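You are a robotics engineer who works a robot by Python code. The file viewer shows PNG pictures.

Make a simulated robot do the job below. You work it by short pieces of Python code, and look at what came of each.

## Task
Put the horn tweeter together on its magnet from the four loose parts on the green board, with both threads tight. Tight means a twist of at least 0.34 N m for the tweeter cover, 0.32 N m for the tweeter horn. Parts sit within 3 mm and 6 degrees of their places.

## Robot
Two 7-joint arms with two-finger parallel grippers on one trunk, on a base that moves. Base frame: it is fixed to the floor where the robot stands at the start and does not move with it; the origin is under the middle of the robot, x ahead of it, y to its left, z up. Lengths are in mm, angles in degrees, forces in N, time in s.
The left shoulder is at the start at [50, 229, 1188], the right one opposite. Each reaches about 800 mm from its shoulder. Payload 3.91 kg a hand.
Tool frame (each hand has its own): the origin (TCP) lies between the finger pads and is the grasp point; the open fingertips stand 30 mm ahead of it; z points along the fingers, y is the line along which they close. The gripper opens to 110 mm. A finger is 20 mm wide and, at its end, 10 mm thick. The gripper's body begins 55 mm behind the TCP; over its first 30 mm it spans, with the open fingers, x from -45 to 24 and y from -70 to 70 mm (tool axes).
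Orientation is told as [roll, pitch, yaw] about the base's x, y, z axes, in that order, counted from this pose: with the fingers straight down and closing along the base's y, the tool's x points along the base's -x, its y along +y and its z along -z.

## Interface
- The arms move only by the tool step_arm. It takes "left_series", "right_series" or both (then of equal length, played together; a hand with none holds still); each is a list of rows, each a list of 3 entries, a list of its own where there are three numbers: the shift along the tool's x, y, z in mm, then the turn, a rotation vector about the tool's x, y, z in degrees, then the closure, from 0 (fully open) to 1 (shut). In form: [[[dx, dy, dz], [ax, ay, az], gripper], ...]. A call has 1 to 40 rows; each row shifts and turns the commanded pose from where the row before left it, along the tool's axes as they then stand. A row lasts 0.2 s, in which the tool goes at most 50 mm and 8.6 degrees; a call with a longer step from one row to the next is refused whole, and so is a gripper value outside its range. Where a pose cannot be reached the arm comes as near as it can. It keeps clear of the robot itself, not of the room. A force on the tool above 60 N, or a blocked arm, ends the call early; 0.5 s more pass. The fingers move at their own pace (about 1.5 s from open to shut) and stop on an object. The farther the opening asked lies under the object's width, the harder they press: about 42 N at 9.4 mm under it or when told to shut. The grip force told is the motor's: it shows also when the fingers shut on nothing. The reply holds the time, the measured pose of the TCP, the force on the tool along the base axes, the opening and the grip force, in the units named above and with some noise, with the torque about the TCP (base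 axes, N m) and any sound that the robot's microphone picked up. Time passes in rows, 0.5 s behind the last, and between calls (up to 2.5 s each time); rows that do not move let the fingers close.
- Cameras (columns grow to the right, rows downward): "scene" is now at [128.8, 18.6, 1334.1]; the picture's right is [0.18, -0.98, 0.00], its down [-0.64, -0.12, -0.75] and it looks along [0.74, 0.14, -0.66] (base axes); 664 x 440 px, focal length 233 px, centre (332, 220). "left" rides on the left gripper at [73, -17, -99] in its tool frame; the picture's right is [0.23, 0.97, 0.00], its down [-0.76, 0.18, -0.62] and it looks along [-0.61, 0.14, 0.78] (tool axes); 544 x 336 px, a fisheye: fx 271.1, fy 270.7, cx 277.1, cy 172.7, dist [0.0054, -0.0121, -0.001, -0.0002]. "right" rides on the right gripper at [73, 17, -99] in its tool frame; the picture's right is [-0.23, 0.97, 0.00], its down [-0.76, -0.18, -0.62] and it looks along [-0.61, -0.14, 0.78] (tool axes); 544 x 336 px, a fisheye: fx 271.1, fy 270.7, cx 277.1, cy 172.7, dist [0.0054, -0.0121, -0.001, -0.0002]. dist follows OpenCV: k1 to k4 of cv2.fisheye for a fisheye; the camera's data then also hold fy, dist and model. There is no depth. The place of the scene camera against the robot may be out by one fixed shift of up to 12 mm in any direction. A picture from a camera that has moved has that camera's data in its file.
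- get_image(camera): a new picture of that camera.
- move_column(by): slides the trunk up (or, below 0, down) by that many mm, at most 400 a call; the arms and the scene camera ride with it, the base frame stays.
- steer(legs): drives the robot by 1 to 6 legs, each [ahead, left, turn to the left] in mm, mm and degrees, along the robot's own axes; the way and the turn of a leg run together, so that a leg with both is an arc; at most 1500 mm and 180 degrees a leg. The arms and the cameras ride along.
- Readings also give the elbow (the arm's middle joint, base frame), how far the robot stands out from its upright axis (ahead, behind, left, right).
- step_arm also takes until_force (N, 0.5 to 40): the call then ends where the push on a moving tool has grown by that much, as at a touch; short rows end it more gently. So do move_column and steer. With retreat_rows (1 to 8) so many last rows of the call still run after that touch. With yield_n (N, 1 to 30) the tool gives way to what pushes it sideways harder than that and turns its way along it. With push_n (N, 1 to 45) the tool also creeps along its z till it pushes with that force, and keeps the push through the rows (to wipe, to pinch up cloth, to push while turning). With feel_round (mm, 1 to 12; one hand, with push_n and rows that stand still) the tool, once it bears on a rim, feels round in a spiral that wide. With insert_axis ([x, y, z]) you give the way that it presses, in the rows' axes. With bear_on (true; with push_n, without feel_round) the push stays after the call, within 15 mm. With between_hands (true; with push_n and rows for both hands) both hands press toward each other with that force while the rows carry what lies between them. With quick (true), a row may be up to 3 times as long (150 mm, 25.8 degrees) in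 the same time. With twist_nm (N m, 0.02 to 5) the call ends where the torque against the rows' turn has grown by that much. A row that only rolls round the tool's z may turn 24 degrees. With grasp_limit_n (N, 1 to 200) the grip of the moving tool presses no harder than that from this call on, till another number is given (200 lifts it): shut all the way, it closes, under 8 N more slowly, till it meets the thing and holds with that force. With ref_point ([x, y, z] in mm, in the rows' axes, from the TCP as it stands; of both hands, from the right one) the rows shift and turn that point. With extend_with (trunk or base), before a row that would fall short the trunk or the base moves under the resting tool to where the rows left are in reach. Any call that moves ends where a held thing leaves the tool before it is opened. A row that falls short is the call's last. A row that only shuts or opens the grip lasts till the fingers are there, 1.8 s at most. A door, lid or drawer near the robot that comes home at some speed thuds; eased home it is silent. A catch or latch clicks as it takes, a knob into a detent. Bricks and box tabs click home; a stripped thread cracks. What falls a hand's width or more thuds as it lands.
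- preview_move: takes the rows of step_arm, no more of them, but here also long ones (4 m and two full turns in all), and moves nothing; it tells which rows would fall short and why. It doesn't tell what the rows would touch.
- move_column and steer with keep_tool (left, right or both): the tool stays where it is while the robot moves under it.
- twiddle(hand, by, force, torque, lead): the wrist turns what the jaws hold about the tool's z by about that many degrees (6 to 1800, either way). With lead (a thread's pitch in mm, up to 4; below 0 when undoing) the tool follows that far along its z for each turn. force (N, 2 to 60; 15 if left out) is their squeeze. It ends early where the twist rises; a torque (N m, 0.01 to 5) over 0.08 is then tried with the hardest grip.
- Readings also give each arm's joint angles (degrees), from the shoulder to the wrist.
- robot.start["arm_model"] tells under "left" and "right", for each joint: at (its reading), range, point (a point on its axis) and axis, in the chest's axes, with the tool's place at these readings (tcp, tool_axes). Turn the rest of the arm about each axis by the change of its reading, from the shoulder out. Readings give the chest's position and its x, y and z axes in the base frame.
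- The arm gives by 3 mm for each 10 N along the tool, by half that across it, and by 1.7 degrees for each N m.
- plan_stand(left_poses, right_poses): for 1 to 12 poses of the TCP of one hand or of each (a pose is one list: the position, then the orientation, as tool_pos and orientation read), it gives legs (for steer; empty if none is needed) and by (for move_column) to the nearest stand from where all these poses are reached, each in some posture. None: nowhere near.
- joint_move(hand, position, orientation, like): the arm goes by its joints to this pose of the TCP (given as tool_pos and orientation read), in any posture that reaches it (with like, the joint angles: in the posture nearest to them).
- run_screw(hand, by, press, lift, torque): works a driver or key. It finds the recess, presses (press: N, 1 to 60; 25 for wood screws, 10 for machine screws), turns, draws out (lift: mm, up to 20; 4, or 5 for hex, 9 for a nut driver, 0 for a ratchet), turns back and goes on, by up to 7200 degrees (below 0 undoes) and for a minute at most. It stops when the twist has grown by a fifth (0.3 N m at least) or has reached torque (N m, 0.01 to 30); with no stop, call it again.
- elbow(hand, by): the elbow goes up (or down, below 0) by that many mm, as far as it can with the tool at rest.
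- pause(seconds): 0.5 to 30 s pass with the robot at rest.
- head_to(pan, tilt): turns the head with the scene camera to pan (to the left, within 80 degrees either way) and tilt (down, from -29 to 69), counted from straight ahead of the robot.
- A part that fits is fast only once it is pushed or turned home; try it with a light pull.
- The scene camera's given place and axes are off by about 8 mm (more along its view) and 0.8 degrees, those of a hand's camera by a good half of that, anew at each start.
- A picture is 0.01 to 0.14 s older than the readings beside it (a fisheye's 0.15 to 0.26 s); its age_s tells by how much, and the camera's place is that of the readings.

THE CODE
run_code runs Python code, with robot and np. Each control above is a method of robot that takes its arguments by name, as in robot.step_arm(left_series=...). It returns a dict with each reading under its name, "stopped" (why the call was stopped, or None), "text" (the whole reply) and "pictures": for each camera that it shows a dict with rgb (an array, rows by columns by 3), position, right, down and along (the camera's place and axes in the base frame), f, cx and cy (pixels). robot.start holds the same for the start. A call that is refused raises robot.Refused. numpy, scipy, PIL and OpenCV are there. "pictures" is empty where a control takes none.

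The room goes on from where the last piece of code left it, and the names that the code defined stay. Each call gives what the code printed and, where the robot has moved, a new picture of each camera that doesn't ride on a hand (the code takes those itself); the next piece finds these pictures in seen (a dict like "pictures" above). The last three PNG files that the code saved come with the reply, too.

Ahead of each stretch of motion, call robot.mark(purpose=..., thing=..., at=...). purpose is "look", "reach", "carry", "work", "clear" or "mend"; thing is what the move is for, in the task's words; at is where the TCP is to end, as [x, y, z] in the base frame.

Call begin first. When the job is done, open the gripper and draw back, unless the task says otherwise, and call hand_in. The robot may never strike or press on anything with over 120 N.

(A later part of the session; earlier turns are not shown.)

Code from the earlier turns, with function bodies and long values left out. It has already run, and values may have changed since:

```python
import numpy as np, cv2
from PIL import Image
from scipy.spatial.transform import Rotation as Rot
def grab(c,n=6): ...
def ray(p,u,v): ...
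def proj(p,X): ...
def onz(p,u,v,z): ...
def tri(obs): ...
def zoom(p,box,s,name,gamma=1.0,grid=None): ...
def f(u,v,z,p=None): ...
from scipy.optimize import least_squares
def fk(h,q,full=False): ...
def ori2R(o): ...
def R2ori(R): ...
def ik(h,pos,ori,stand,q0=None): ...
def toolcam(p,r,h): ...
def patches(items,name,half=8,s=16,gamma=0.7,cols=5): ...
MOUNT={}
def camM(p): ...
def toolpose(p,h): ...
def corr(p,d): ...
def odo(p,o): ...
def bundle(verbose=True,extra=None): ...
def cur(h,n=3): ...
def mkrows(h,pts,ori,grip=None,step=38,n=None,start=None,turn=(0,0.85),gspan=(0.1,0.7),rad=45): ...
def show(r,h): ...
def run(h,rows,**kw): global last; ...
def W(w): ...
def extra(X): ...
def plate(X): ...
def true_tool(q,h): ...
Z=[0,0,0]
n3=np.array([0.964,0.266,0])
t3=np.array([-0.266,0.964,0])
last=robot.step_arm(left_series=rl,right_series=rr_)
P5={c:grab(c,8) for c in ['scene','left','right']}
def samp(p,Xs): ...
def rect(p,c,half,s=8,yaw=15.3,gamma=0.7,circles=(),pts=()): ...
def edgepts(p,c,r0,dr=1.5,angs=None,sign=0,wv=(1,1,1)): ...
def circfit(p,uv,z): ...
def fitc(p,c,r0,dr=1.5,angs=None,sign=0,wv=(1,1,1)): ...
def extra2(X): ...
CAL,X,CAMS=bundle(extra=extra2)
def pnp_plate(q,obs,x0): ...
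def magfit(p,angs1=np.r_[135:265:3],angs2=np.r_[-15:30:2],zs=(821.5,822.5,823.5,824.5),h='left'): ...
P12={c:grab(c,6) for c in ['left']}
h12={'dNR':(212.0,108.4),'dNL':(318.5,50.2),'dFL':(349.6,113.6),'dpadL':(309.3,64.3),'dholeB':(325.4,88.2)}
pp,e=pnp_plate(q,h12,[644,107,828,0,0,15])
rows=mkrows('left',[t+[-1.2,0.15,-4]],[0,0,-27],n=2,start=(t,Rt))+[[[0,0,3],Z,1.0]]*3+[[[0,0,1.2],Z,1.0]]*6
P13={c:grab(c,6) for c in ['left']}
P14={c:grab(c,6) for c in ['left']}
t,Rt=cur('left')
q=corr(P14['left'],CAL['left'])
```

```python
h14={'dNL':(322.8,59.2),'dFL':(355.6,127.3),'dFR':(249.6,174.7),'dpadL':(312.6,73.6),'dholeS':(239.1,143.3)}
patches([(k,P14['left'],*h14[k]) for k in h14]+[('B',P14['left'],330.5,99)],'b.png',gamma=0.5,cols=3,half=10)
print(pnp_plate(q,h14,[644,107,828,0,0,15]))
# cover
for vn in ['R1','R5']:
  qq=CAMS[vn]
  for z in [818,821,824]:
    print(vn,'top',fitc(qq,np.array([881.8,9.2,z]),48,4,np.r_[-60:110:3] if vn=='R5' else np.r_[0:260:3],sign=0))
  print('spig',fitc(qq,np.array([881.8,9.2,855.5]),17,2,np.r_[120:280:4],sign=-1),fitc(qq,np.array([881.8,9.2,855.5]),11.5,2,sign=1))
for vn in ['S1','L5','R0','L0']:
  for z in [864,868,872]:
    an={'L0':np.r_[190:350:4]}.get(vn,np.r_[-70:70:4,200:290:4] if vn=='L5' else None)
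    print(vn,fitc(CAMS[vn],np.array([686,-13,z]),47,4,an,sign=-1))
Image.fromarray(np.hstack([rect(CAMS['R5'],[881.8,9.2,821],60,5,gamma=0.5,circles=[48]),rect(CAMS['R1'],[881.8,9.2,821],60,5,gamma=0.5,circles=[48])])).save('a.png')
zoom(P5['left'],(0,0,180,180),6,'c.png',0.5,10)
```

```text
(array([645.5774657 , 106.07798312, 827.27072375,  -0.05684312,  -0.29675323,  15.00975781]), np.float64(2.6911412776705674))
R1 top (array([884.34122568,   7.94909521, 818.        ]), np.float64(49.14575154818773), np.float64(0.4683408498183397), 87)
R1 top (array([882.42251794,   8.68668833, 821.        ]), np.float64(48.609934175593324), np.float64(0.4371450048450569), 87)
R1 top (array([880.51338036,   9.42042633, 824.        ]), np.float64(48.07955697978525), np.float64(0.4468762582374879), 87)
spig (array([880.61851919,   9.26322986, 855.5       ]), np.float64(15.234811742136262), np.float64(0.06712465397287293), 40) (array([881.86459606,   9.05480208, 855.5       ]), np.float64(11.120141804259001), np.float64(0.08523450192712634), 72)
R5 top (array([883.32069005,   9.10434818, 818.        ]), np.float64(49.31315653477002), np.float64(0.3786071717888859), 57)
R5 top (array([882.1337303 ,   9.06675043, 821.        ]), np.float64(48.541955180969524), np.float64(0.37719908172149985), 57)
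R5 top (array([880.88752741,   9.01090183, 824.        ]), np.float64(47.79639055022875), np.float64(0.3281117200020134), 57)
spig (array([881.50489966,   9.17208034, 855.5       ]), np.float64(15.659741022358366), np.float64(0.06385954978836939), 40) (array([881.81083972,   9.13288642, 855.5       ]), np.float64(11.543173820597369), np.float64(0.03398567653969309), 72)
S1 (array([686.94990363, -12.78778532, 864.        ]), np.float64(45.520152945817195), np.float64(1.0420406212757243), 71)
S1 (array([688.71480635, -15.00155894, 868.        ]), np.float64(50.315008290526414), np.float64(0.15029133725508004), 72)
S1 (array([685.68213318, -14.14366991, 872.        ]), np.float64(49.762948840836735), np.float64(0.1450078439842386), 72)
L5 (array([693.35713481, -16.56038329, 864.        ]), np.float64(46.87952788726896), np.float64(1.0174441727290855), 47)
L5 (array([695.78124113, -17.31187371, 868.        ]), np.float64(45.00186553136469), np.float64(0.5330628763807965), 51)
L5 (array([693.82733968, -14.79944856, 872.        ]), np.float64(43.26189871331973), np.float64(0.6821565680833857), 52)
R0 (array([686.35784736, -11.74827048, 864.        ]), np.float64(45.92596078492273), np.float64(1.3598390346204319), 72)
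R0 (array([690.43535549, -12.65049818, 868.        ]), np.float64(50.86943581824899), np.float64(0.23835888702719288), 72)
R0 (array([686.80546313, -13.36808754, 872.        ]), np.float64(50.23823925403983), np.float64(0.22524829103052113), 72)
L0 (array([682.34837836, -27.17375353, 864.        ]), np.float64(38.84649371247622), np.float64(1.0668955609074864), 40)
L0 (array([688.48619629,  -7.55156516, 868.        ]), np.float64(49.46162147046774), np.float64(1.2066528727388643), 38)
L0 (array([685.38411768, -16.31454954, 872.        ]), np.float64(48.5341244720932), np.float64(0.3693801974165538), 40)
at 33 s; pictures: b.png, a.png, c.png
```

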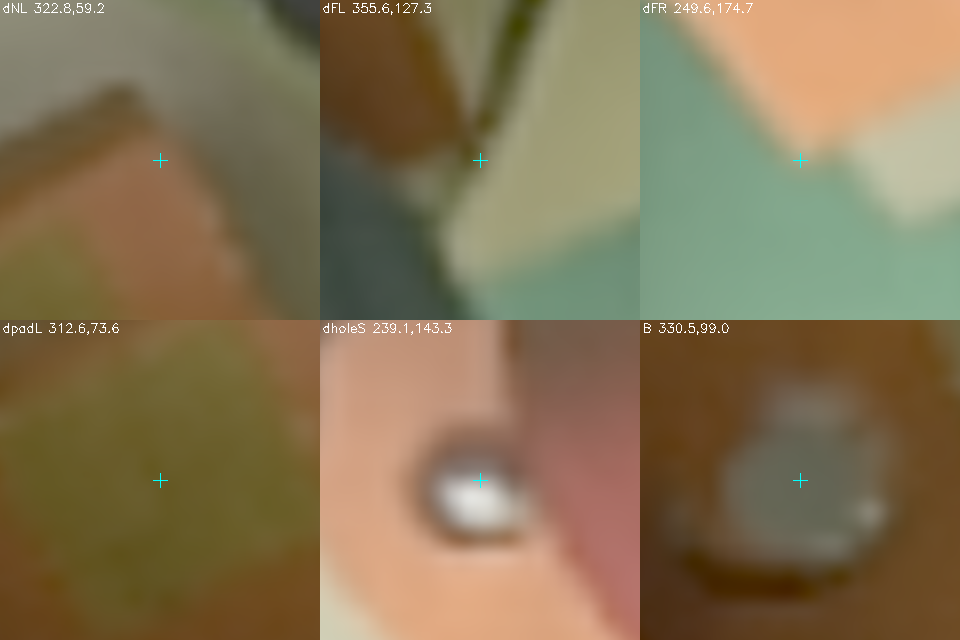

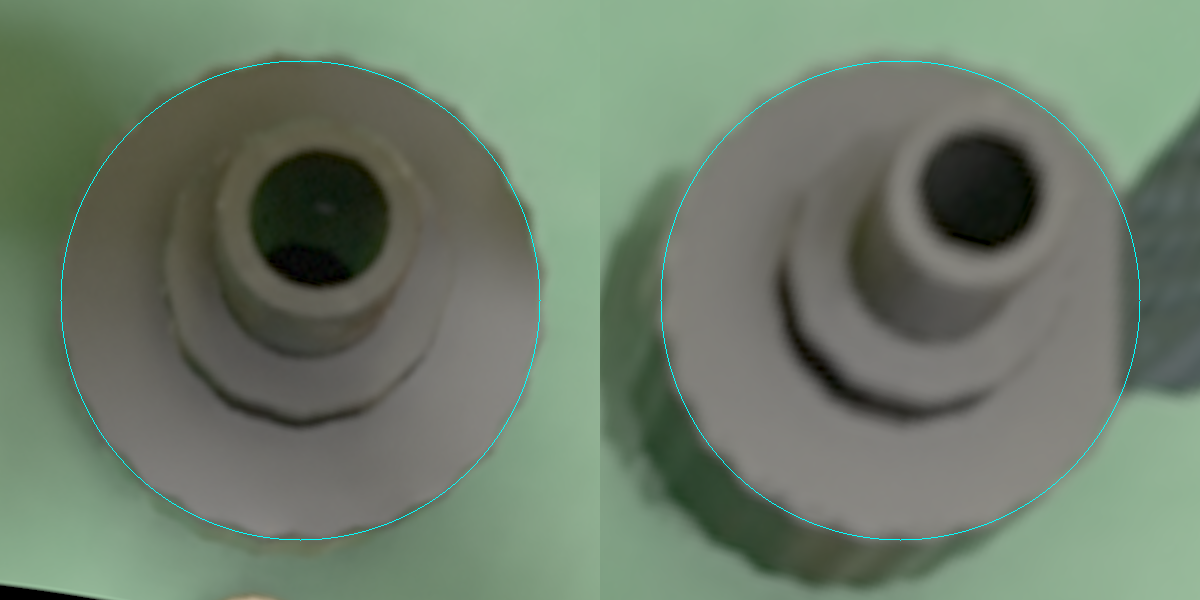

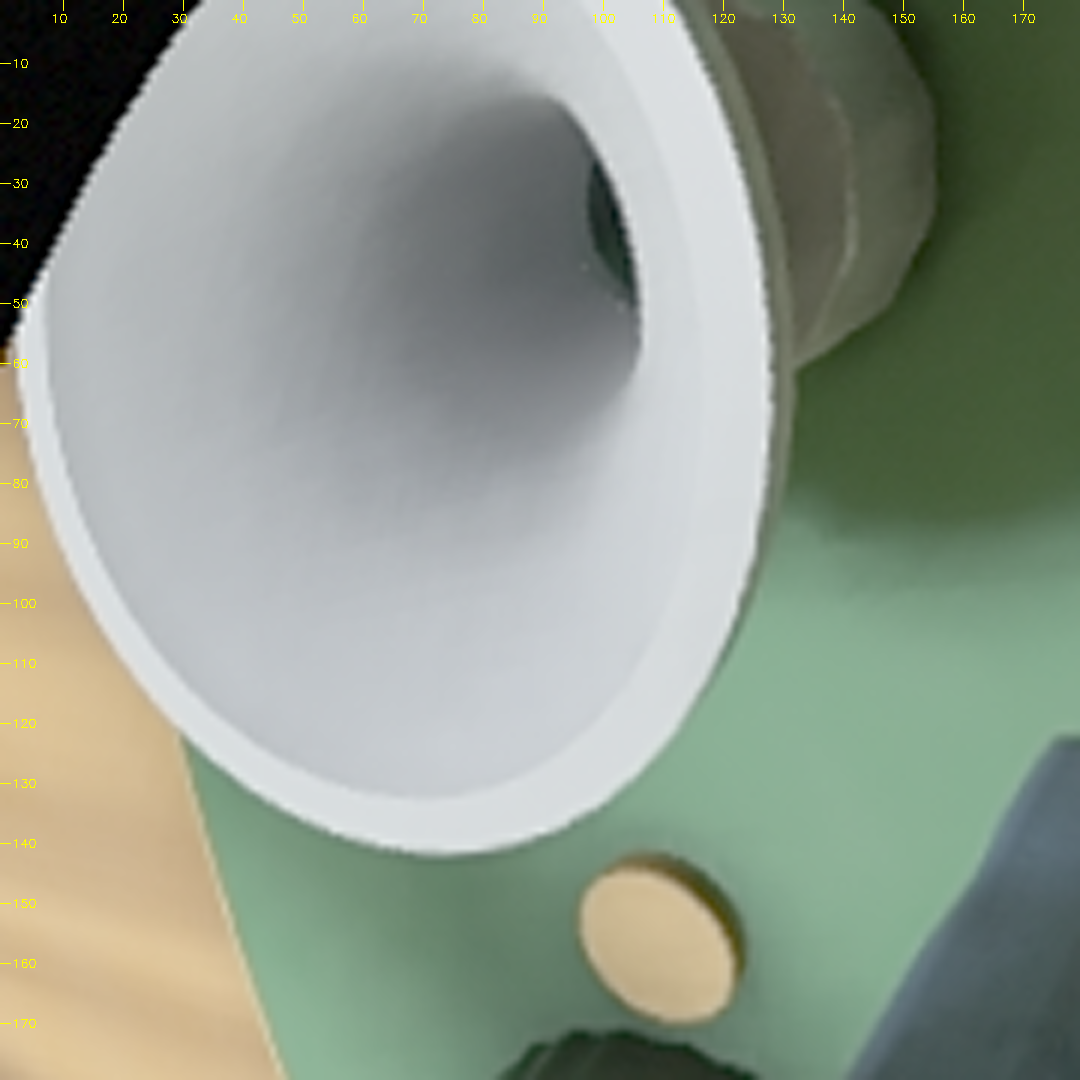

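```python
MAG=np.array([644.3,107.3,821.0])
def camat(h,pos,ori):
    m=corr(MOUNT[h],CAL[h]);R=ori2R(ori);q=dict(m);q['position']=np.array(pos)+R@m['position']
    for k in ['right','down','along']:q[k]=R@m[k]
    return q
st=(300.2,40.1,15,1097.8)
for dn,dt,z,yaw in [(0,230,910,-27),(0,230,910,-15),(40,230,910,-15),(60,230,900,-15),(40,230,930,-15),(40,230,910,0)]:
    p=MAG+dn*n3+dt*t3;p[2]=z
    qq=camat('left',p,[0,0,yaw])
    print(dn,dt,z,yaw,np.round(p),np.round(proj(qq,[MAG+48*t3-[0,0,10],MAG+48*n3,MAG-48*n3,MAG+[0,0,60],MAG+[0,0,120]])).tolist(),ik('left',p,[0,0,yaw],st,[84.6,12.3,-92.5,106.4,-96.1,87.8,-127.6]))
for yaw in [15,60,85,90]:
    print(yaw,ik('right',[644,107,860],[0,0,yaw],st,[87.8,31.5,-87,75.1,-92.1,91.3,-137]))
```

```text
0 230 910 -27 [583. 329. 910.] [[127.0, 177.0], [130.0, 225.0], [71.0, 169.0], [77.0, 240.0], [54.0, 290.0]] (array([  89.,   58.,  -88.,  129.,  -90.,   91., -151.]), np.float64(0.0))
0 230 910 -15 [583. 329. 910.] [[104.0, 149.0], [98.0, 200.0], [49.0, 132.0], [44.0, 207.0], [14.0, 256.0]] (array([  89.,   58.,  -88.,  129.,  -90.,   91., -139.]), np.float64(0.0))
40 230 910 -15 [622. 340. 910.] [[83.0, 117.0], [77.0, 173.0], [30.0, 100.0], [19.0, 175.0], [-17.0, 223.0]] (array([  89.,   55.,  -88.,  120.,  -90.,   91., -145.]), np.float64(0.0))
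60 230 900 -15 [641. 345. 900.] [[67.0, 104.0], [62.0, 165.0], [15.0, 89.0], [0.0, 165.0], [-37.0, 213.0]] (array([  88.,   53.,  -89.,  116.,  -91.,   90., -147.]), np.float64(0.0))
40 230 930 -15 [622. 340. 930.] [[94.0, 107.0], [86.0, 162.0], [42.0, 92.0], [30.0, 161.0], [-5.0, 206.0]] (array([  91.,   55.,  -86.,  120.,  -88.,   93., -145.]), np.float64(0.0))
40 230 910 0 [622. 340. 910.] [[71.0, 69.0], [49.0, 127.0], [21.0, 39.0], [-8.0, 116.0], [-53.0, 160.0]] (array([  89.,   55.,  -88.,  120.,  -90.,   91., -130.]), np.float64(0.0))
15 (array([ 81.,  22., -90., 114., -99.,  90., -88.]), np.float64(0.0))
60 (array([  83.,   22.,  -92.,  114.,  -98.,   89., -132.]), np.float64(0.0))
85 (array([  84.,   22.,  -93.,  114.,  -97.,   88., -157.]), np.float64(0.0))
90 (array([  84.,   22.,  -93.,  114.,  -97.,   88., -162.]), np.float64(0.0))
at 33 s; pictures: none, as the robot has not moved
```

```python
pl=MAG+50*n3+208*t3;pl[2]=918
robot.mark(purpose='clear',thing='tweeter phase plug',at=np.round(pl).tolist())
t,Rt=cur('left')
run('left',mkrows('left',[[t[0],t[1],925],pl],[0,0,-18],rad=25,turn=(0.3,0.9)))
P15={c:grab(c,6) for c in ['left','scene','right']}
qr=corr(P15['right'],CAL['right']);t,Rt=cur('right');print(t,R2ori(Rt))
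cs=fitc(qr,np.array([881.8,9.2,855.5]),11.5,2,sign=1);print(cs)
robot.mark(purpose='reach',thing='tweeter cover',at=[881.8,9.2,825.5])
run('right',mkrows('right',[[cs[0][0],cs[0][1],827]],[0,0,15.4],n=6,start=(t,Rt)))
P16={c:grab(c,6) for c in ['right']}
qr=corr(P16['right'],CAL['right']);t,Rt=cur('right');print(t,R2ori(Rt))
for z in [854.5,855.5,856.5]: print(fitc(qr,np.array([881.8,9.2,z]),11.5,2,sign=1))
zoom(P15['left'],(0,60,180,220),6,'a.png',0.6,10)
zoom(P15['scene'],(305,205,380,275),14,'b.png',0.7,10)
zoom(P16['right'],(130,40,430,240),4,'c.png',0.5,10)
```

```text
t 35.3 stopped None {'tool_pos': [636.8, 322.2, 916.9], 'orientation': [-0.1, -0.4, -17.7], 'force': [-0.3, 0.5, -0.5], 'ft_torque': [0.0, 0.0, -0.03], 'grip_width': 54.6, 'grasp_force': 0.0, 'joint angles': [87.6, 50.3, -85.4, 117.4, -90.2, 92.9, -145.7], 'elbow': [434.8, 548.2, 1090.7]}
  > left joints allow a turn about the tool's z of: [20.0, -310.0]
  > chest position: [300.1, 40.1, 1097.8]
[882.68881369   8.92547801 906.80240138] [ 0.1511793   0.19938971 15.47316888]
(array([881.9200904,   8.8994326, 855.5      ]), np.float64(11.531215886401972), np.float64(0.056389292661157775), 72)
t 36.9 stopped None {'tool_pos': [882.3, 6.9, 826.5], 'orientation': [0.1, 0.3, 15.4], 'force': [0.3, -1.0, -0.2], 'ft_torque': [0.01, 0.01, 0.03], 'grip_width': 110.0, 'grasp_force': 0.0, 'joint angles': [80.7, 30.8, -89.6, 73.3, -96.2, 83.6, -137.7], 'elbow': [706.5, -233.3, 1053.6]}
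  > right joints allow a turn about the tool's z of: [310.0, -30.0]
  > chest position: [300.2, 40.0, 1097.8]
[883.17748238   6.90008821 827.1491168 ] [ 0.21656854  0.06869878 15.47657791]
(array([880.45061519,   7.39440172, 854.5       ]), np.float64(11.38664605218426), np.float64(0.0966585213821638), 72)
(array([879.47024401,   7.3525729 , 855.5       ]), np.float64(11.23425787093472), np.float64(0.0956839731346637), 72)
(array([878.48254221,   7.30703993, 856.5       ]), np.float64(11.07523191863921), np.float64(0.08620346423857761), 72)
at 37 s; pictures: scene, a.png, b.png, c.png
```

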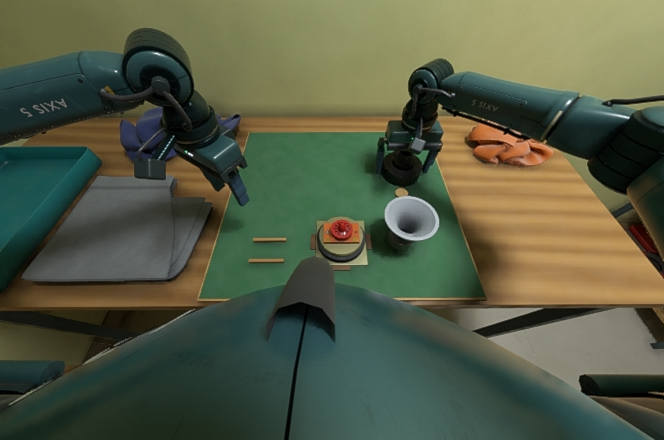

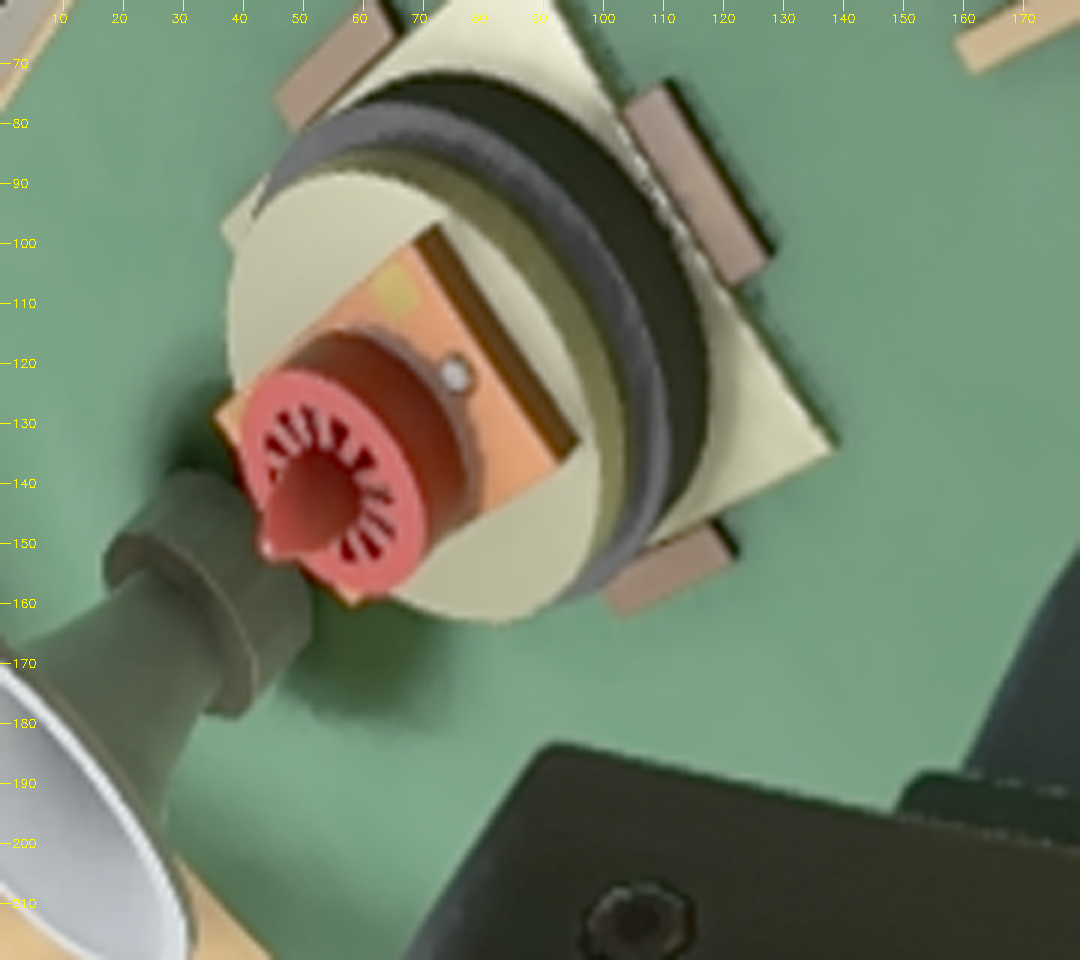

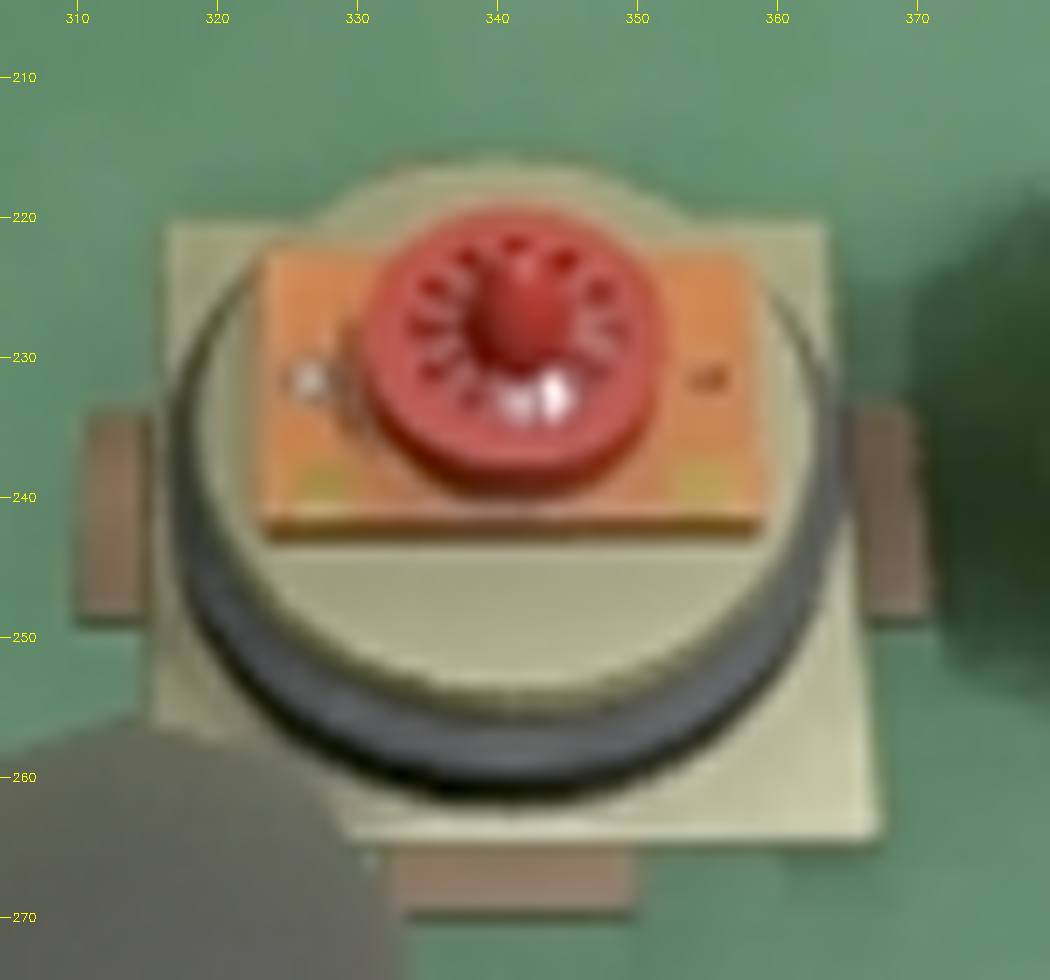

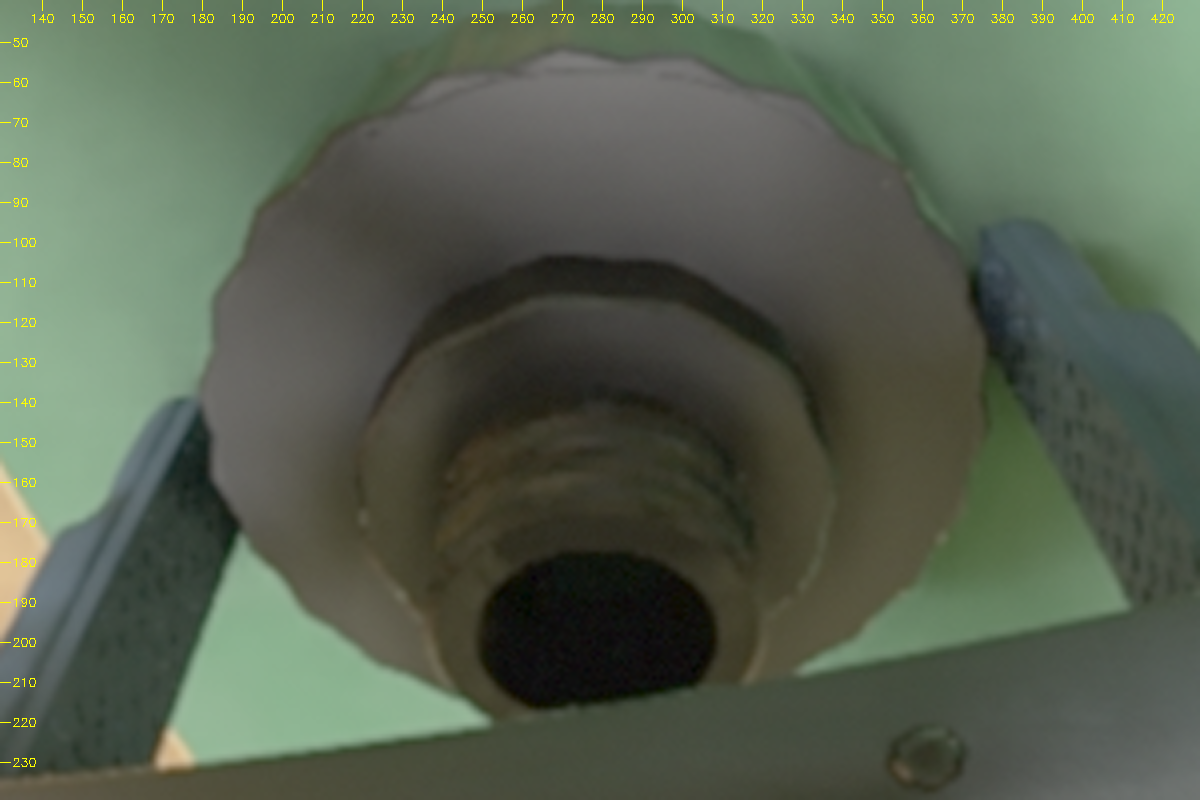

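```python
q15=corr(P15['right'],CAL['right'])
def lsqc(p,uv,z):
    Pp=np.array([onz(p,u,v,z)[:2] for u,v in uv]);c=Pp.mean(0)
    s=least_squares(lambda x:np.linalg.norm(Pp-x[:2],axis=1)-x[2],[*c,np.linalg.norm(Pp-c,axis=1).mean()],loss='soft_l1',f_scale=0.8)
    return np.round([*s.x[:2],z,s.x[2],np.std(s.fun)],2)
uvA=edgepts(q15,np.array([882.5,9,820]),48.8,1.8,np.r_[0:360:1.5])
uvB=edgepts(qr,np.array([883.5,7.5,818.5]),49.2,1.8,np.r_[45:350:1.5])
for z in [816,817,818,819,820,821]: print(lsqc(q15,uvA,z),lsqc(qr,uvB,z))
im=zoom(P16['right'],(160,30,400,230),5,'c.png',0.5,10)
for u,v in uvB: cv2.circle(im,(int((u-160+.5)*5),int((v-30+.5)*5)),1,(255,0,0),-1)
Image.fromarray(im).save('c.png')
ql=corr(P15['left'],CAL['left'])
for z,r in [(821,44.2),(812,44.2),(812,50),(794,50)]:
    pass
im=zoom(P15['left'],(0,60,180,220),6,'a.png',0.6,10)
def drawc(im,q,c,r,box,s,col=(0,255,255)):
    a=np.radians(np.arange(0,361,4));uv=proj(q,np.array(c)+r*np.stack([np.cos(a),np.sin(a),0*a],1))
    for u,v in uv: cv2.circle(im,(int((u-box[0]+.5)*s),int((v-box[1]+.5)*s)),1,col,-1)
cm=fitc(ql,MAG,44.2,2.5,np.r_[60:200:3],sign=-1);print(cm)
cm=fitc(ql,MAG,44.2,2.5,np.r_[-20:240:3],sign=0);print(cm)
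c=cm[0]
for z,r in [(821,44.2),(812,44.2),(812,50),(794,50),(828,21.4),(841.3,21.4)]: drawc(im,ql,[c[0],c[1],z],r,(0,60),6)
for z,r in [(787,24),(811,24),(872,50)]: drawc(im,ql,[685.5,-14,z],r,(0,60),6,(255,0,255))
Image.fromarray(im).save('a.png')
```

```text
[884.68   8.77 816.    49.48   0.5 ] [885.14   7.55 816.    49.46   0.68]
[884.29   8.75 817.    49.22   0.5 ] [884.46   7.52 817.    49.01   0.68]
[883.89   8.74 818.    48.97   0.5 ] [883.77   7.49 818.    48.57   0.67]
[883.49   8.73 819.    48.71   0.49] [883.09   7.46 819.    48.12   0.66]
[883.1    8.72 820.    48.45   0.49] [882.41   7.43 820.    47.68   0.66]
[882.7    8.71 821.    48.19   0.49] [881.72   7.4  821.    47.23   0.65]
(array([645.31728306, 104.87625105, 821.        ]), np.float64(43.908006171839766), np.float64(0.06909231369004232), 47)
(array([645.36050524, 104.90862328, 821.        ]), np.float64(43.88488568960288), np.float64(0.12444683255799305), 87)
at 37 s; pictures: c.png, a.png
```

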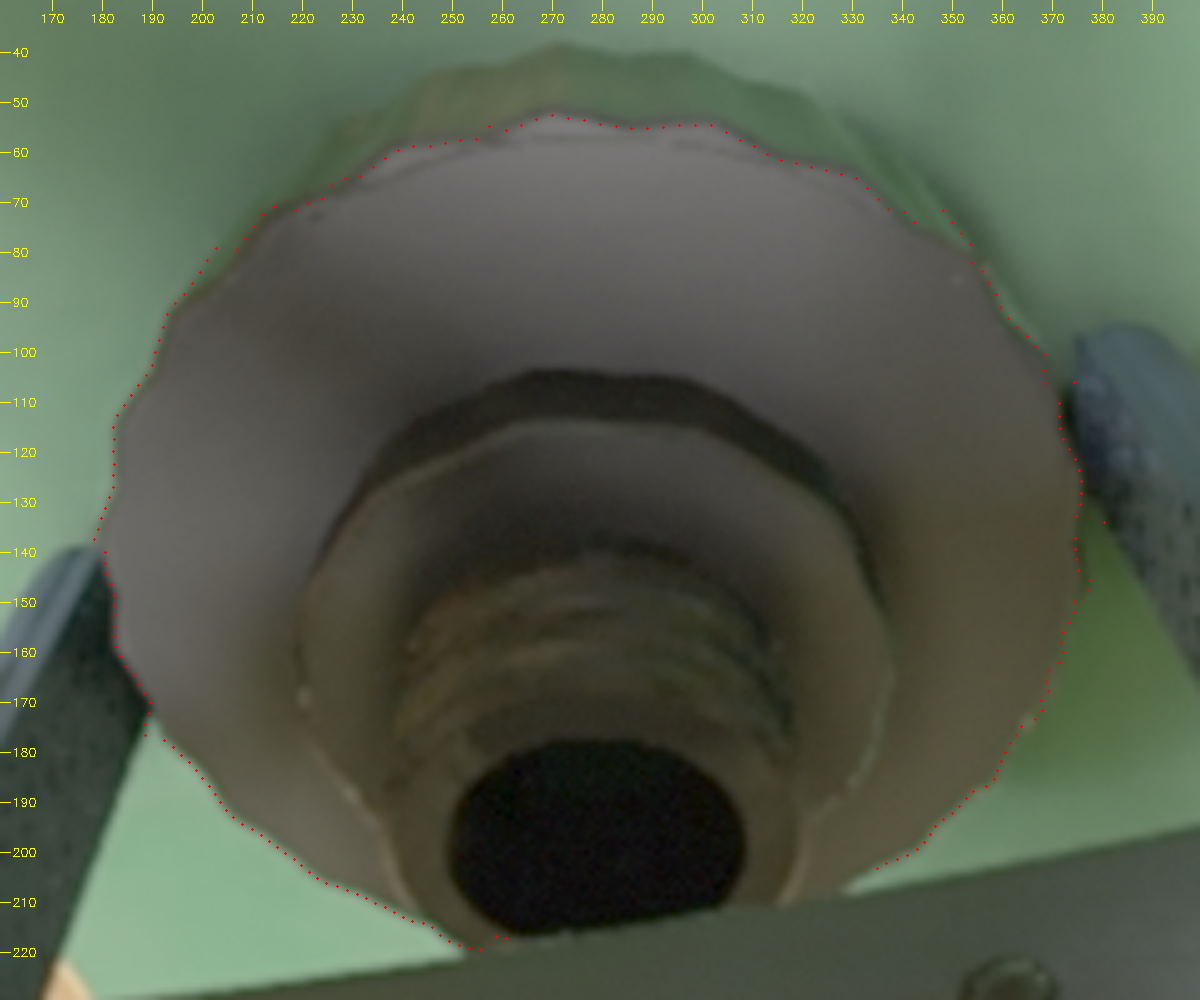

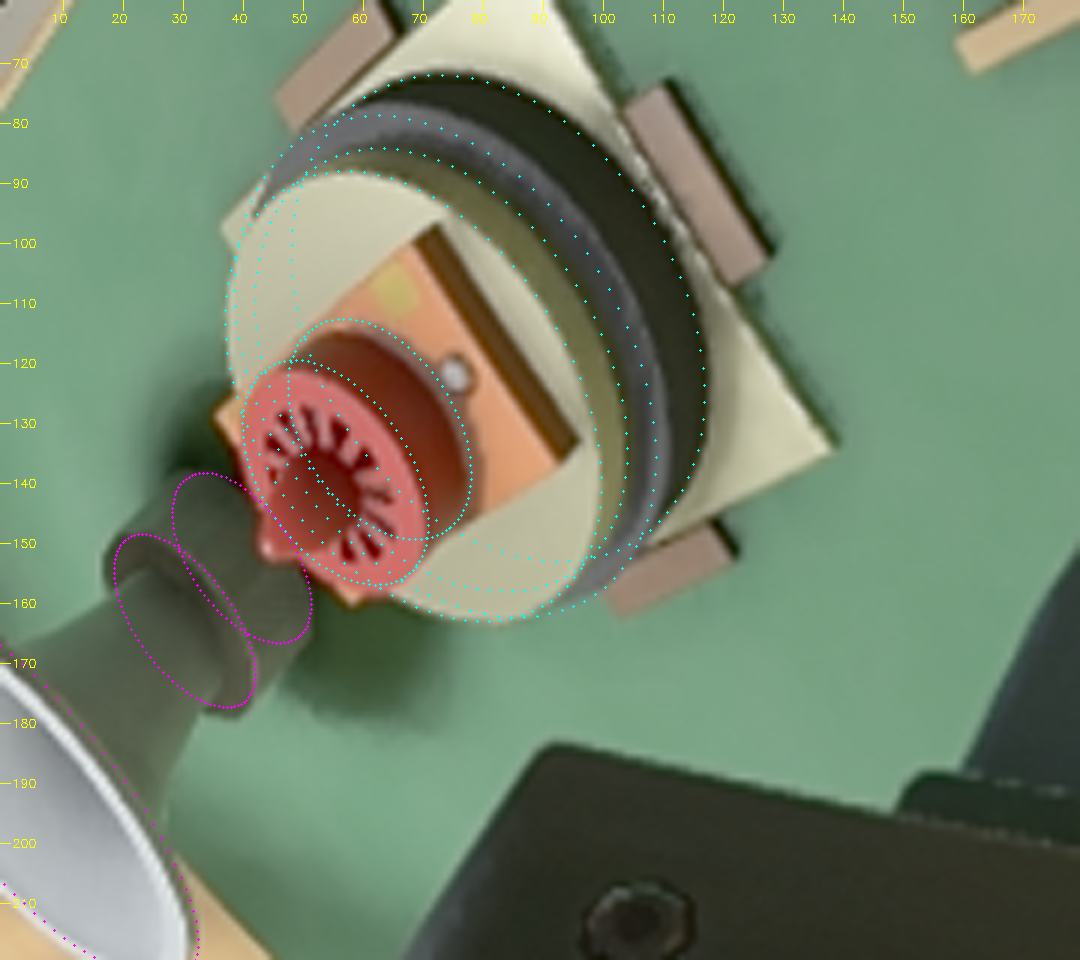

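```python
run('right',[[[-0.6,0.1,0.8],Z,W(107)],[[-0.6,0.1,0.7],Z,W(104)],[Z,Z,1.0]],grasp_limit_n=35)
P17={c:grab(c,6) for c in ['right']}
qr=corr(P17['right'],CAL['right']);t,Rt=cur('right');print(t,R2ori(Rt))
def toolview(p,h):
    q=camat(h,[0,0,0],[0,0,0]);q['rgb']=p['rgb'];return q
qt=toolview(P17['right'],'right')
uvB=edgepts(qt,np.array([0,0,-8.5]),49,1.8,np.r_[30:335:1.5])
for z in [-10,-9,-8,-7]: print(lsqc(qt,uvB,z))
zoom(P17['right'],(130,20,430,240),4,'c.png',0.5,10)
```

```text
t 37.8 stopped None {'tool_pos': [883.3, 7.6, 826.3], 'orientation': [0.1, 0.1, 15.4], 'force': [1.0, 0.0, 0.0], 'ft_torque': [-0.01, 0.01, 0.0], 'grip_width': 96.9, 'grasp_force': 32.8, 'joint angles': [80.6, 30.6, -89.6, 73.0, -96.4, 83.3, -137.8], 'elbow': [707.8, -231.9, 1053.5]}
  > right joints allow a turn about the tool's z of: [310.0, -30.0]
  > chest position: [300.2, 40.0, 1097.8]
[883.12300704   7.68832347 825.35118377] [ 0.06569119  0.02310596 15.49167983]
[  2.31  -0.75 -10.    50.33   0.82]
[ 1.63 -0.58 -9.   49.87  0.81]
[ 0.95 -0.41 -8.   49.41  0.81]
[ 0.27 -0.24 -7.   48.95  0.8 ]
at 38 s; pictures: scene, c.png
```

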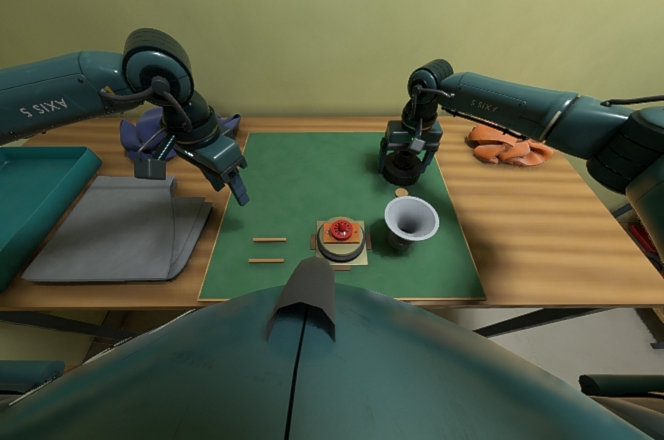

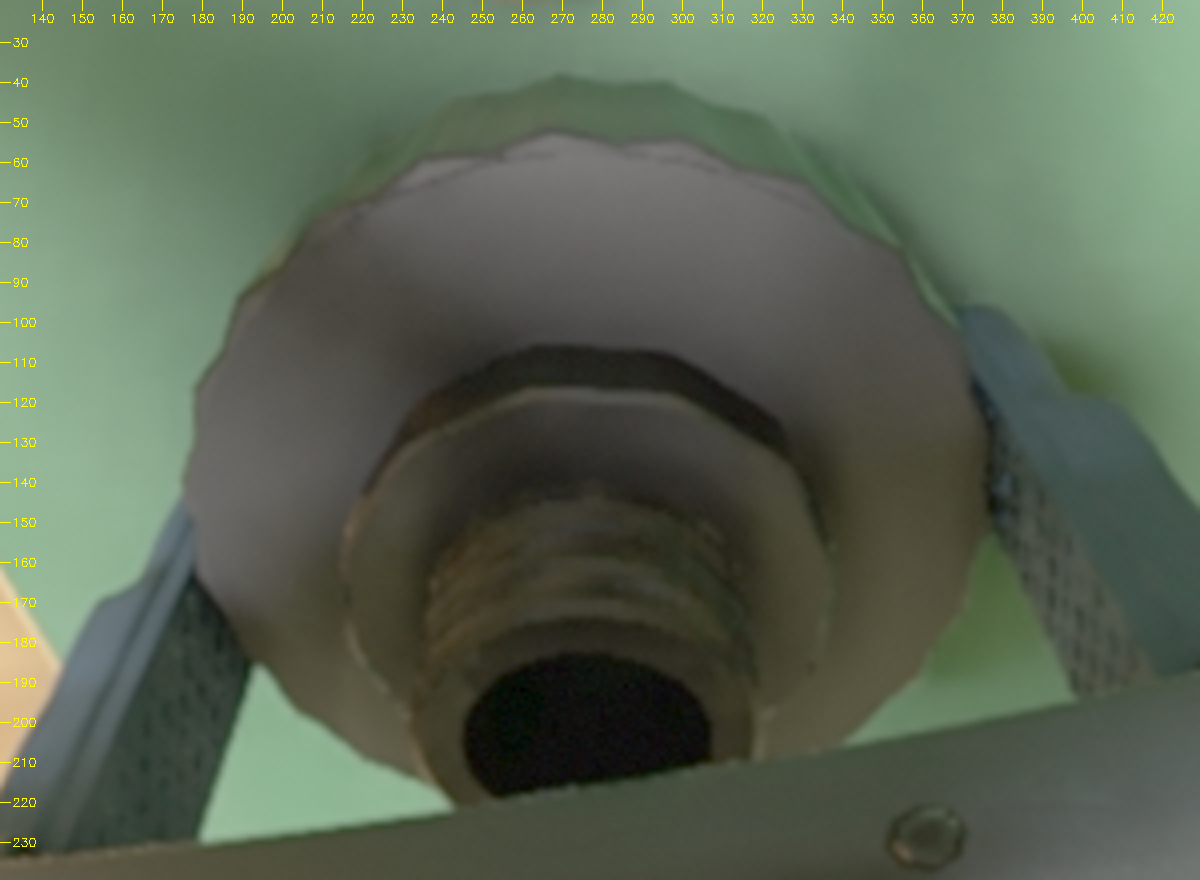

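```python
t=(t+np.array(last['right_tool_pos']))/2
rows=mkrows('right',[[t[0],t[1],945],[644.5,107,945],[644.5,107,874]],[0,0,87],rad=45,turn=(0.1,0.88),start=(t,Rt))
pv=robot.preview_move(right_series=rows)['text'];print(len(rows),pv)
if pv.startswith('every'):
    robot.mark(purpose='carry',thing='tweeter cover',at=[644.5,107,860])
    run('right',rows)
    P18={c:grab(c,6) for c in ['left','scene','right']}
    t,Rt=cur('right');print(t,R2ori(Rt))
    zoom(P18['left'],(0,60,180,220),6,'a.png',0.5,10)
    zoom(P18['scene'],(295,185,400,280),10,'b.png',0.6,10)
    zoom(P18['right'],(100,0,460,240),3,'c.png',0.5,10)
```

```text
18 every row is in reach
t 41.8 stopped None {'tool_pos': [645.3, 108.2, 872.3], 'orientation': [-0.2, 0.1, 86.9], 'force': [0.9, 0.7, -0.6], 'ft_torque': [0.0, 0.0, -0.02], 'grip_width': 97.0, 'grasp_force': 32.1, 'joint angles': [84.4, 21.2, -90.9, 113.6, -96.1, 89.6, -159.5], 'elbow': [715.1, -181.1, 1068.9]}
  > right joints allow a turn about the tool's z of: [330.0, -10.0]
  > chest position: [300.3, 40.1, 1097.7]
[645.6085113  108.86238077 872.67377569] [-0.07746485  0.19639674 86.99995167]
at 42 s; pictures: scene, a.png, b.png, c.png
```

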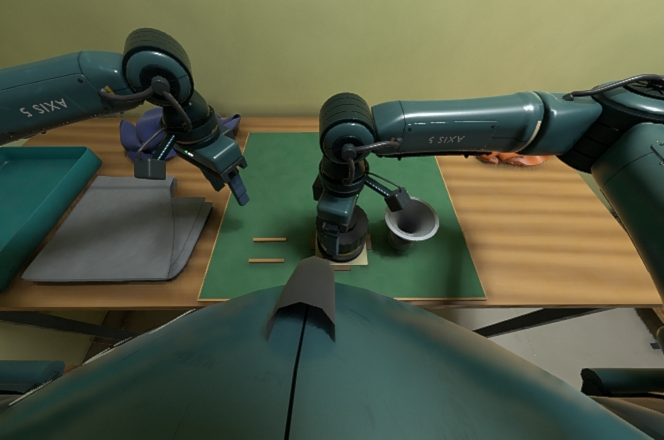

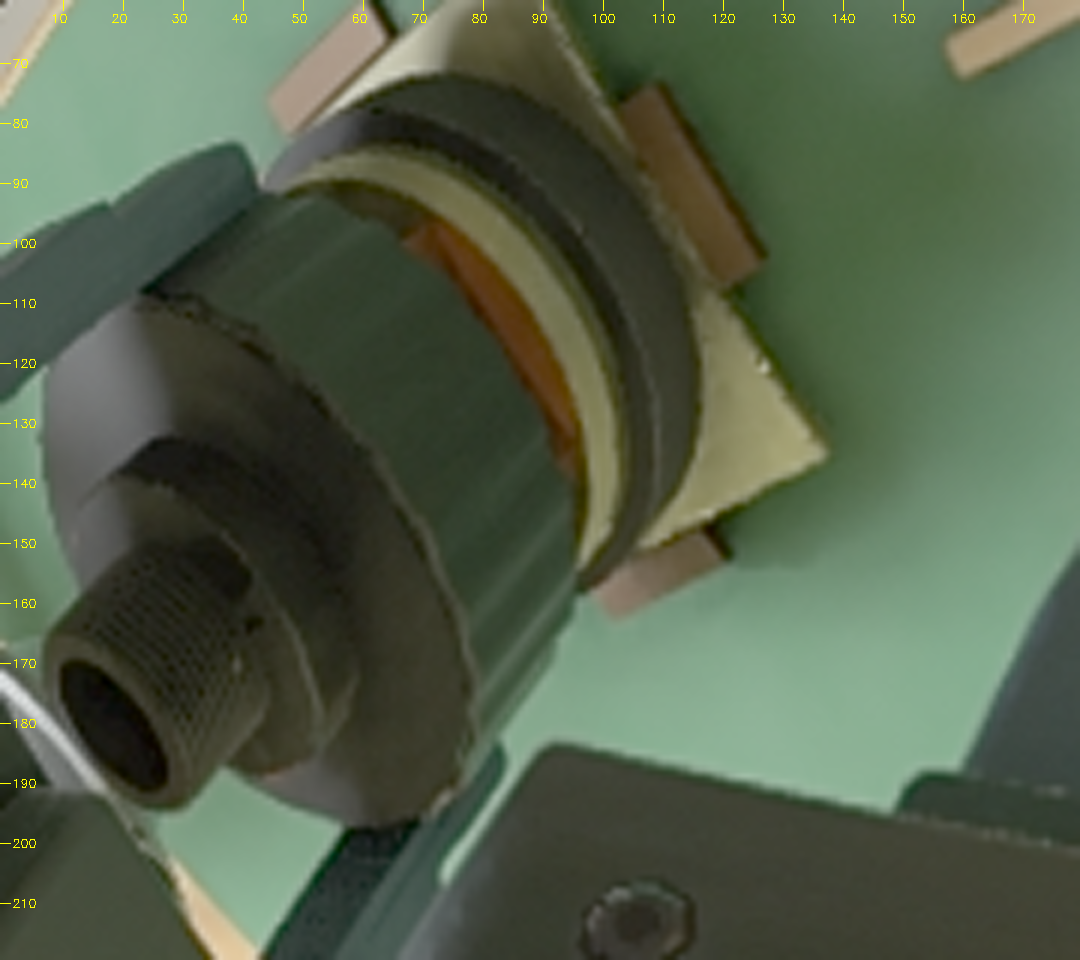

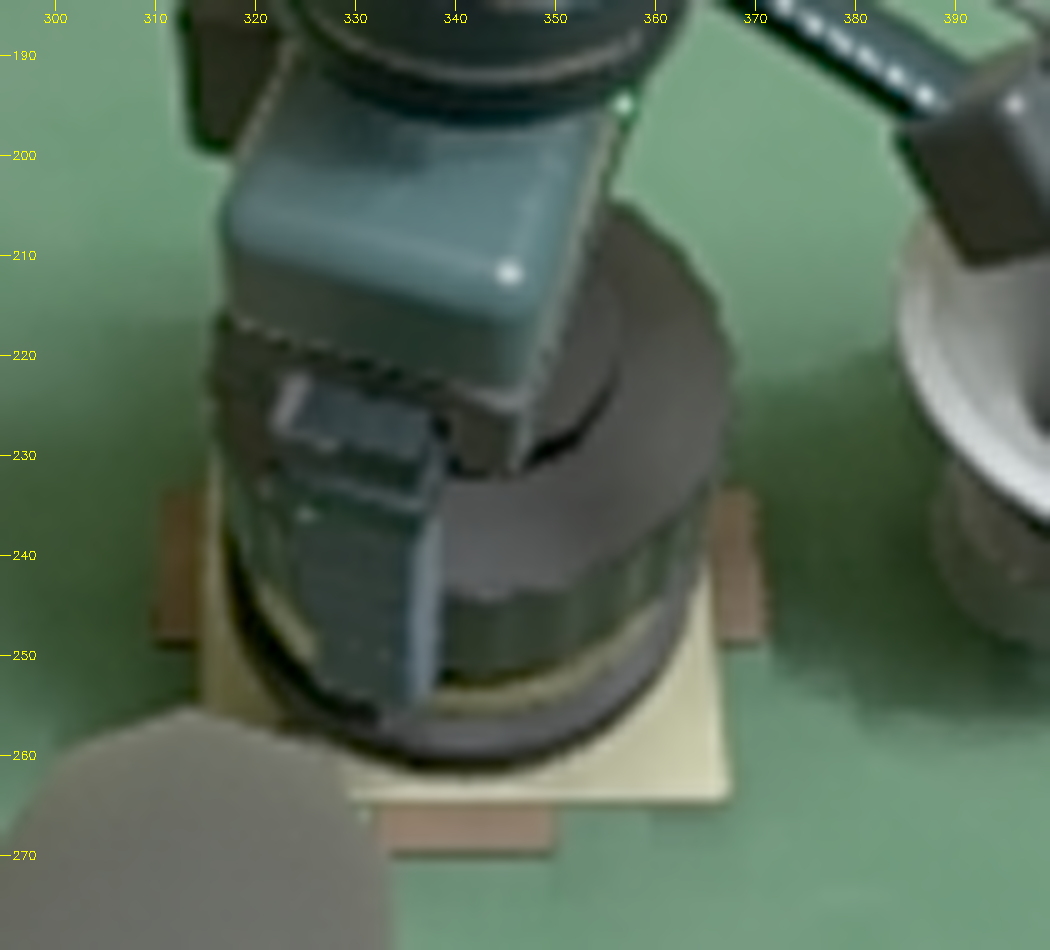

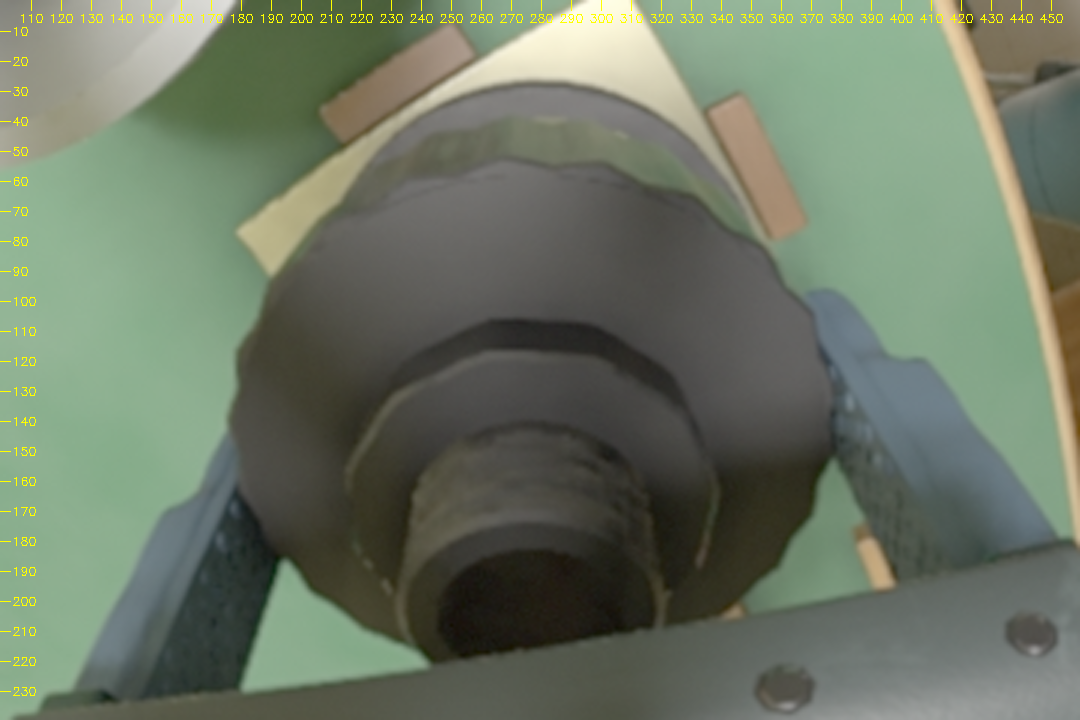

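```python
qr=corr(P18['right'],CAL['right']);ql=corr(P18['left'],CAL['left']);qs=corr(P18['scene'],CAL['scene'])
a=np.radians(15.6);nn=np.array([np.cos(a),np.sin(a),0]);tt_=np.array([-np.sin(a),np.cos(a),0])
for z in [793,794.5]:
    c=onz(qr,177.8,76.5,z);e=onz(qr,311,0.5,z);e2=onz(qr,325,24.5,z);print('corner',c,'centre',c-51.8*(nn-tt_),'side',(c-e)@nn,(c-e2)@nn)
for z in [810,812]:
    uv=edgepts(qr,np.array([645,107,z]),50,2.5,np.r_[235:325:3],sign=1);Pp=np.array([onz(qr,u,v,z)[:2] for u,v in uv]);print(circfit(qr,uv,z))
print('cover by tool',t+Rt@[-0.5,-0.3,0])
# left camera: relative
for z in [793,794.5]: c=onz(ql,137.8,134.6,z);print('L corner',c,c-51.8*(nn+tt_), 'before',onz(corr(P15['left'],CAL['left']),138.8,134.3,z)-51.8*(nn+tt_))
for z in [898,899,900,901]: print('L bore',fitc(ql,onz(ql,18.5,180.5,z),11.7,1.5,sign=1))
for z in [864,865,866]:
    print('L top',lsqc(ql,edgepts(ql,np.array([646,106,865]),49,2.5,np.r_[180:215:2,320:360:2,15:40:2],sign=1),z))
    print('S top',lsqc(qs,edgepts(qs,np.array([645.5,108,865]),49,3,np.r_[195:355:2,90:115:2]),z))
print('S mag',fitc(corr(P15['scene'],CAL['scene']),MAG,44,2.5,sign=0))
print('S corner',onz(qs,367.4,264.4,794.5)+51.8*(nn+tt_))
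```

```text
corner [708.5659117   71.89063151 793.        ] centre [644.74404403 107.85240576 793.        ] side 104.00582812222441 103.81129147982172
corner [707.86025207  71.60953066 794.5       ] centre [644.0383844  107.57130491 794.5       ] side 103.13615490024142 102.9432449292633
(array([642.76871361, 104.91469411, 810.        ]), np.float64(47.3845175689925), np.float64(0.0863360967880098), 30)
(array([642.579984  , 104.13321618, 812.        ]), np.float64(46.83608392691392), np.float64(0.09771381616191022), 30)
cover by tool [645.93426819 109.34599294 872.67246741]
L corner [680.57205191 171.28193924 793.        ] [644.61027765 107.46007157 793.        ] before [644.5300822  108.68620004 793.        ]
L corner [679.79891338 172.3255235  794.5       ] [643.83713912 108.50365583 794.5       ] before [643.75717905 109.72363834 794.5       ]
L bore (array([649.25063459,  96.1006368 , 898.        ]), np.float64(12.393290191160276), np.float64(0.1480926985048372), 72)
L bore (array([648.54263997,  98.0885213 , 899.        ]), np.float64(12.284292373621277), np.float64(0.16389777151397666), 72)
L bore (array([647.82813002, 100.05974163, 900.        ]), np.float64(12.174393298629987), np.float64(0.16701169238218938), 72)
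L bore (array([647.11395286, 102.04471359, 901.        ]), np.float64(12.067083343293843), np.float64(0.15448870546109728), 72)
L top [646.61 103.29 864.    48.89   1.24]
S top [647.71 108.4  864.    48.91   1.04]
L top [646.08 104.77 865.    48.57   1.23]
S top [647.07 108.27 865.    48.78   1.03]
L top [645.55 106.25 866.    48.24   1.22]
S top [646.42 108.15 866.    48.64   1.03]
S mag (array([644.25530653, 108.00113325, 821.        ]), np.float64(43.74636729165376), np.float64(0.25864972037103584), 72)
S corner [641.87181401 106.69583137 794.5       ]
at 42 s; pictures: none, as the robot has not moved
```

```python
Rn=Rot.from_matrix(np.array([Rt,ori2R(last['right_orientation'])])).mean().as_matrix()
rows=mkrows('right',[t+[-1.6,-1.3,-2]],[0,0,87],n=2,start=(t,Rn))+[[[0,0,2],Z,1.0]]*4+[[[0,0,1.2],Z,1.0]]*9
run('right',rows,until_force=5)
def look(tag,n=4):
    global t,Rt,qr,ql,qs
    P={c:grab(c,n) for c in ['left','scene','right']};PP[tag]=P
    t,Rt=cur('right',1);print(np.round(t,1),np.round(R2ori(Rt),2))
    qr=corr(P['right'],CAL['right']);ql=corr(P['left'],CAL['left']);qs=corr(P['scene'],CAL['scene'])
    return P
PP={}
P=look('set')
zoom(P['left'],(0,60,180,220),6,'a.png',0.5,10)
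zoom(P['right'],(100,0,460,240),3,'c.png',0.5,10)
```

```text
t 44.9 stopped stopped in row 13 (right hand): the force on the tool changed by as much as was asked; the commanded pose now lies on the row's line, as far along as the tool got {'tool_pos': [643.1, 107.6, 858.0], 'orientation': [0.0, 0.2, 87.0], 'force': [0.3, 0.3, 0.1], 'ft_torque': [-0.04, 0.08, -0.02], 'grip_width': 96.5, 'grasp_force': 30.0, 'joint angles': [83.0, 21.4, -92.2, 113.7, -97.7, 88.5, -159.5], 'elbow': [716.7, -186.1, 1064.2]}
  > right joints allow a turn about the tool's z of: [340.0, -10.0]
  > chest position: [300.2, 40.1, 1097.7]
  > stopped in row 13 (right hand): the force on the tool changed by as much as was asked; the commanded pose now lies on the row's line, as far along as the tool got
[643.5 106.9 859.2] [ 0.12  0.24 87.01]
at 45 s; pictures: scene, a.png, c.png
```

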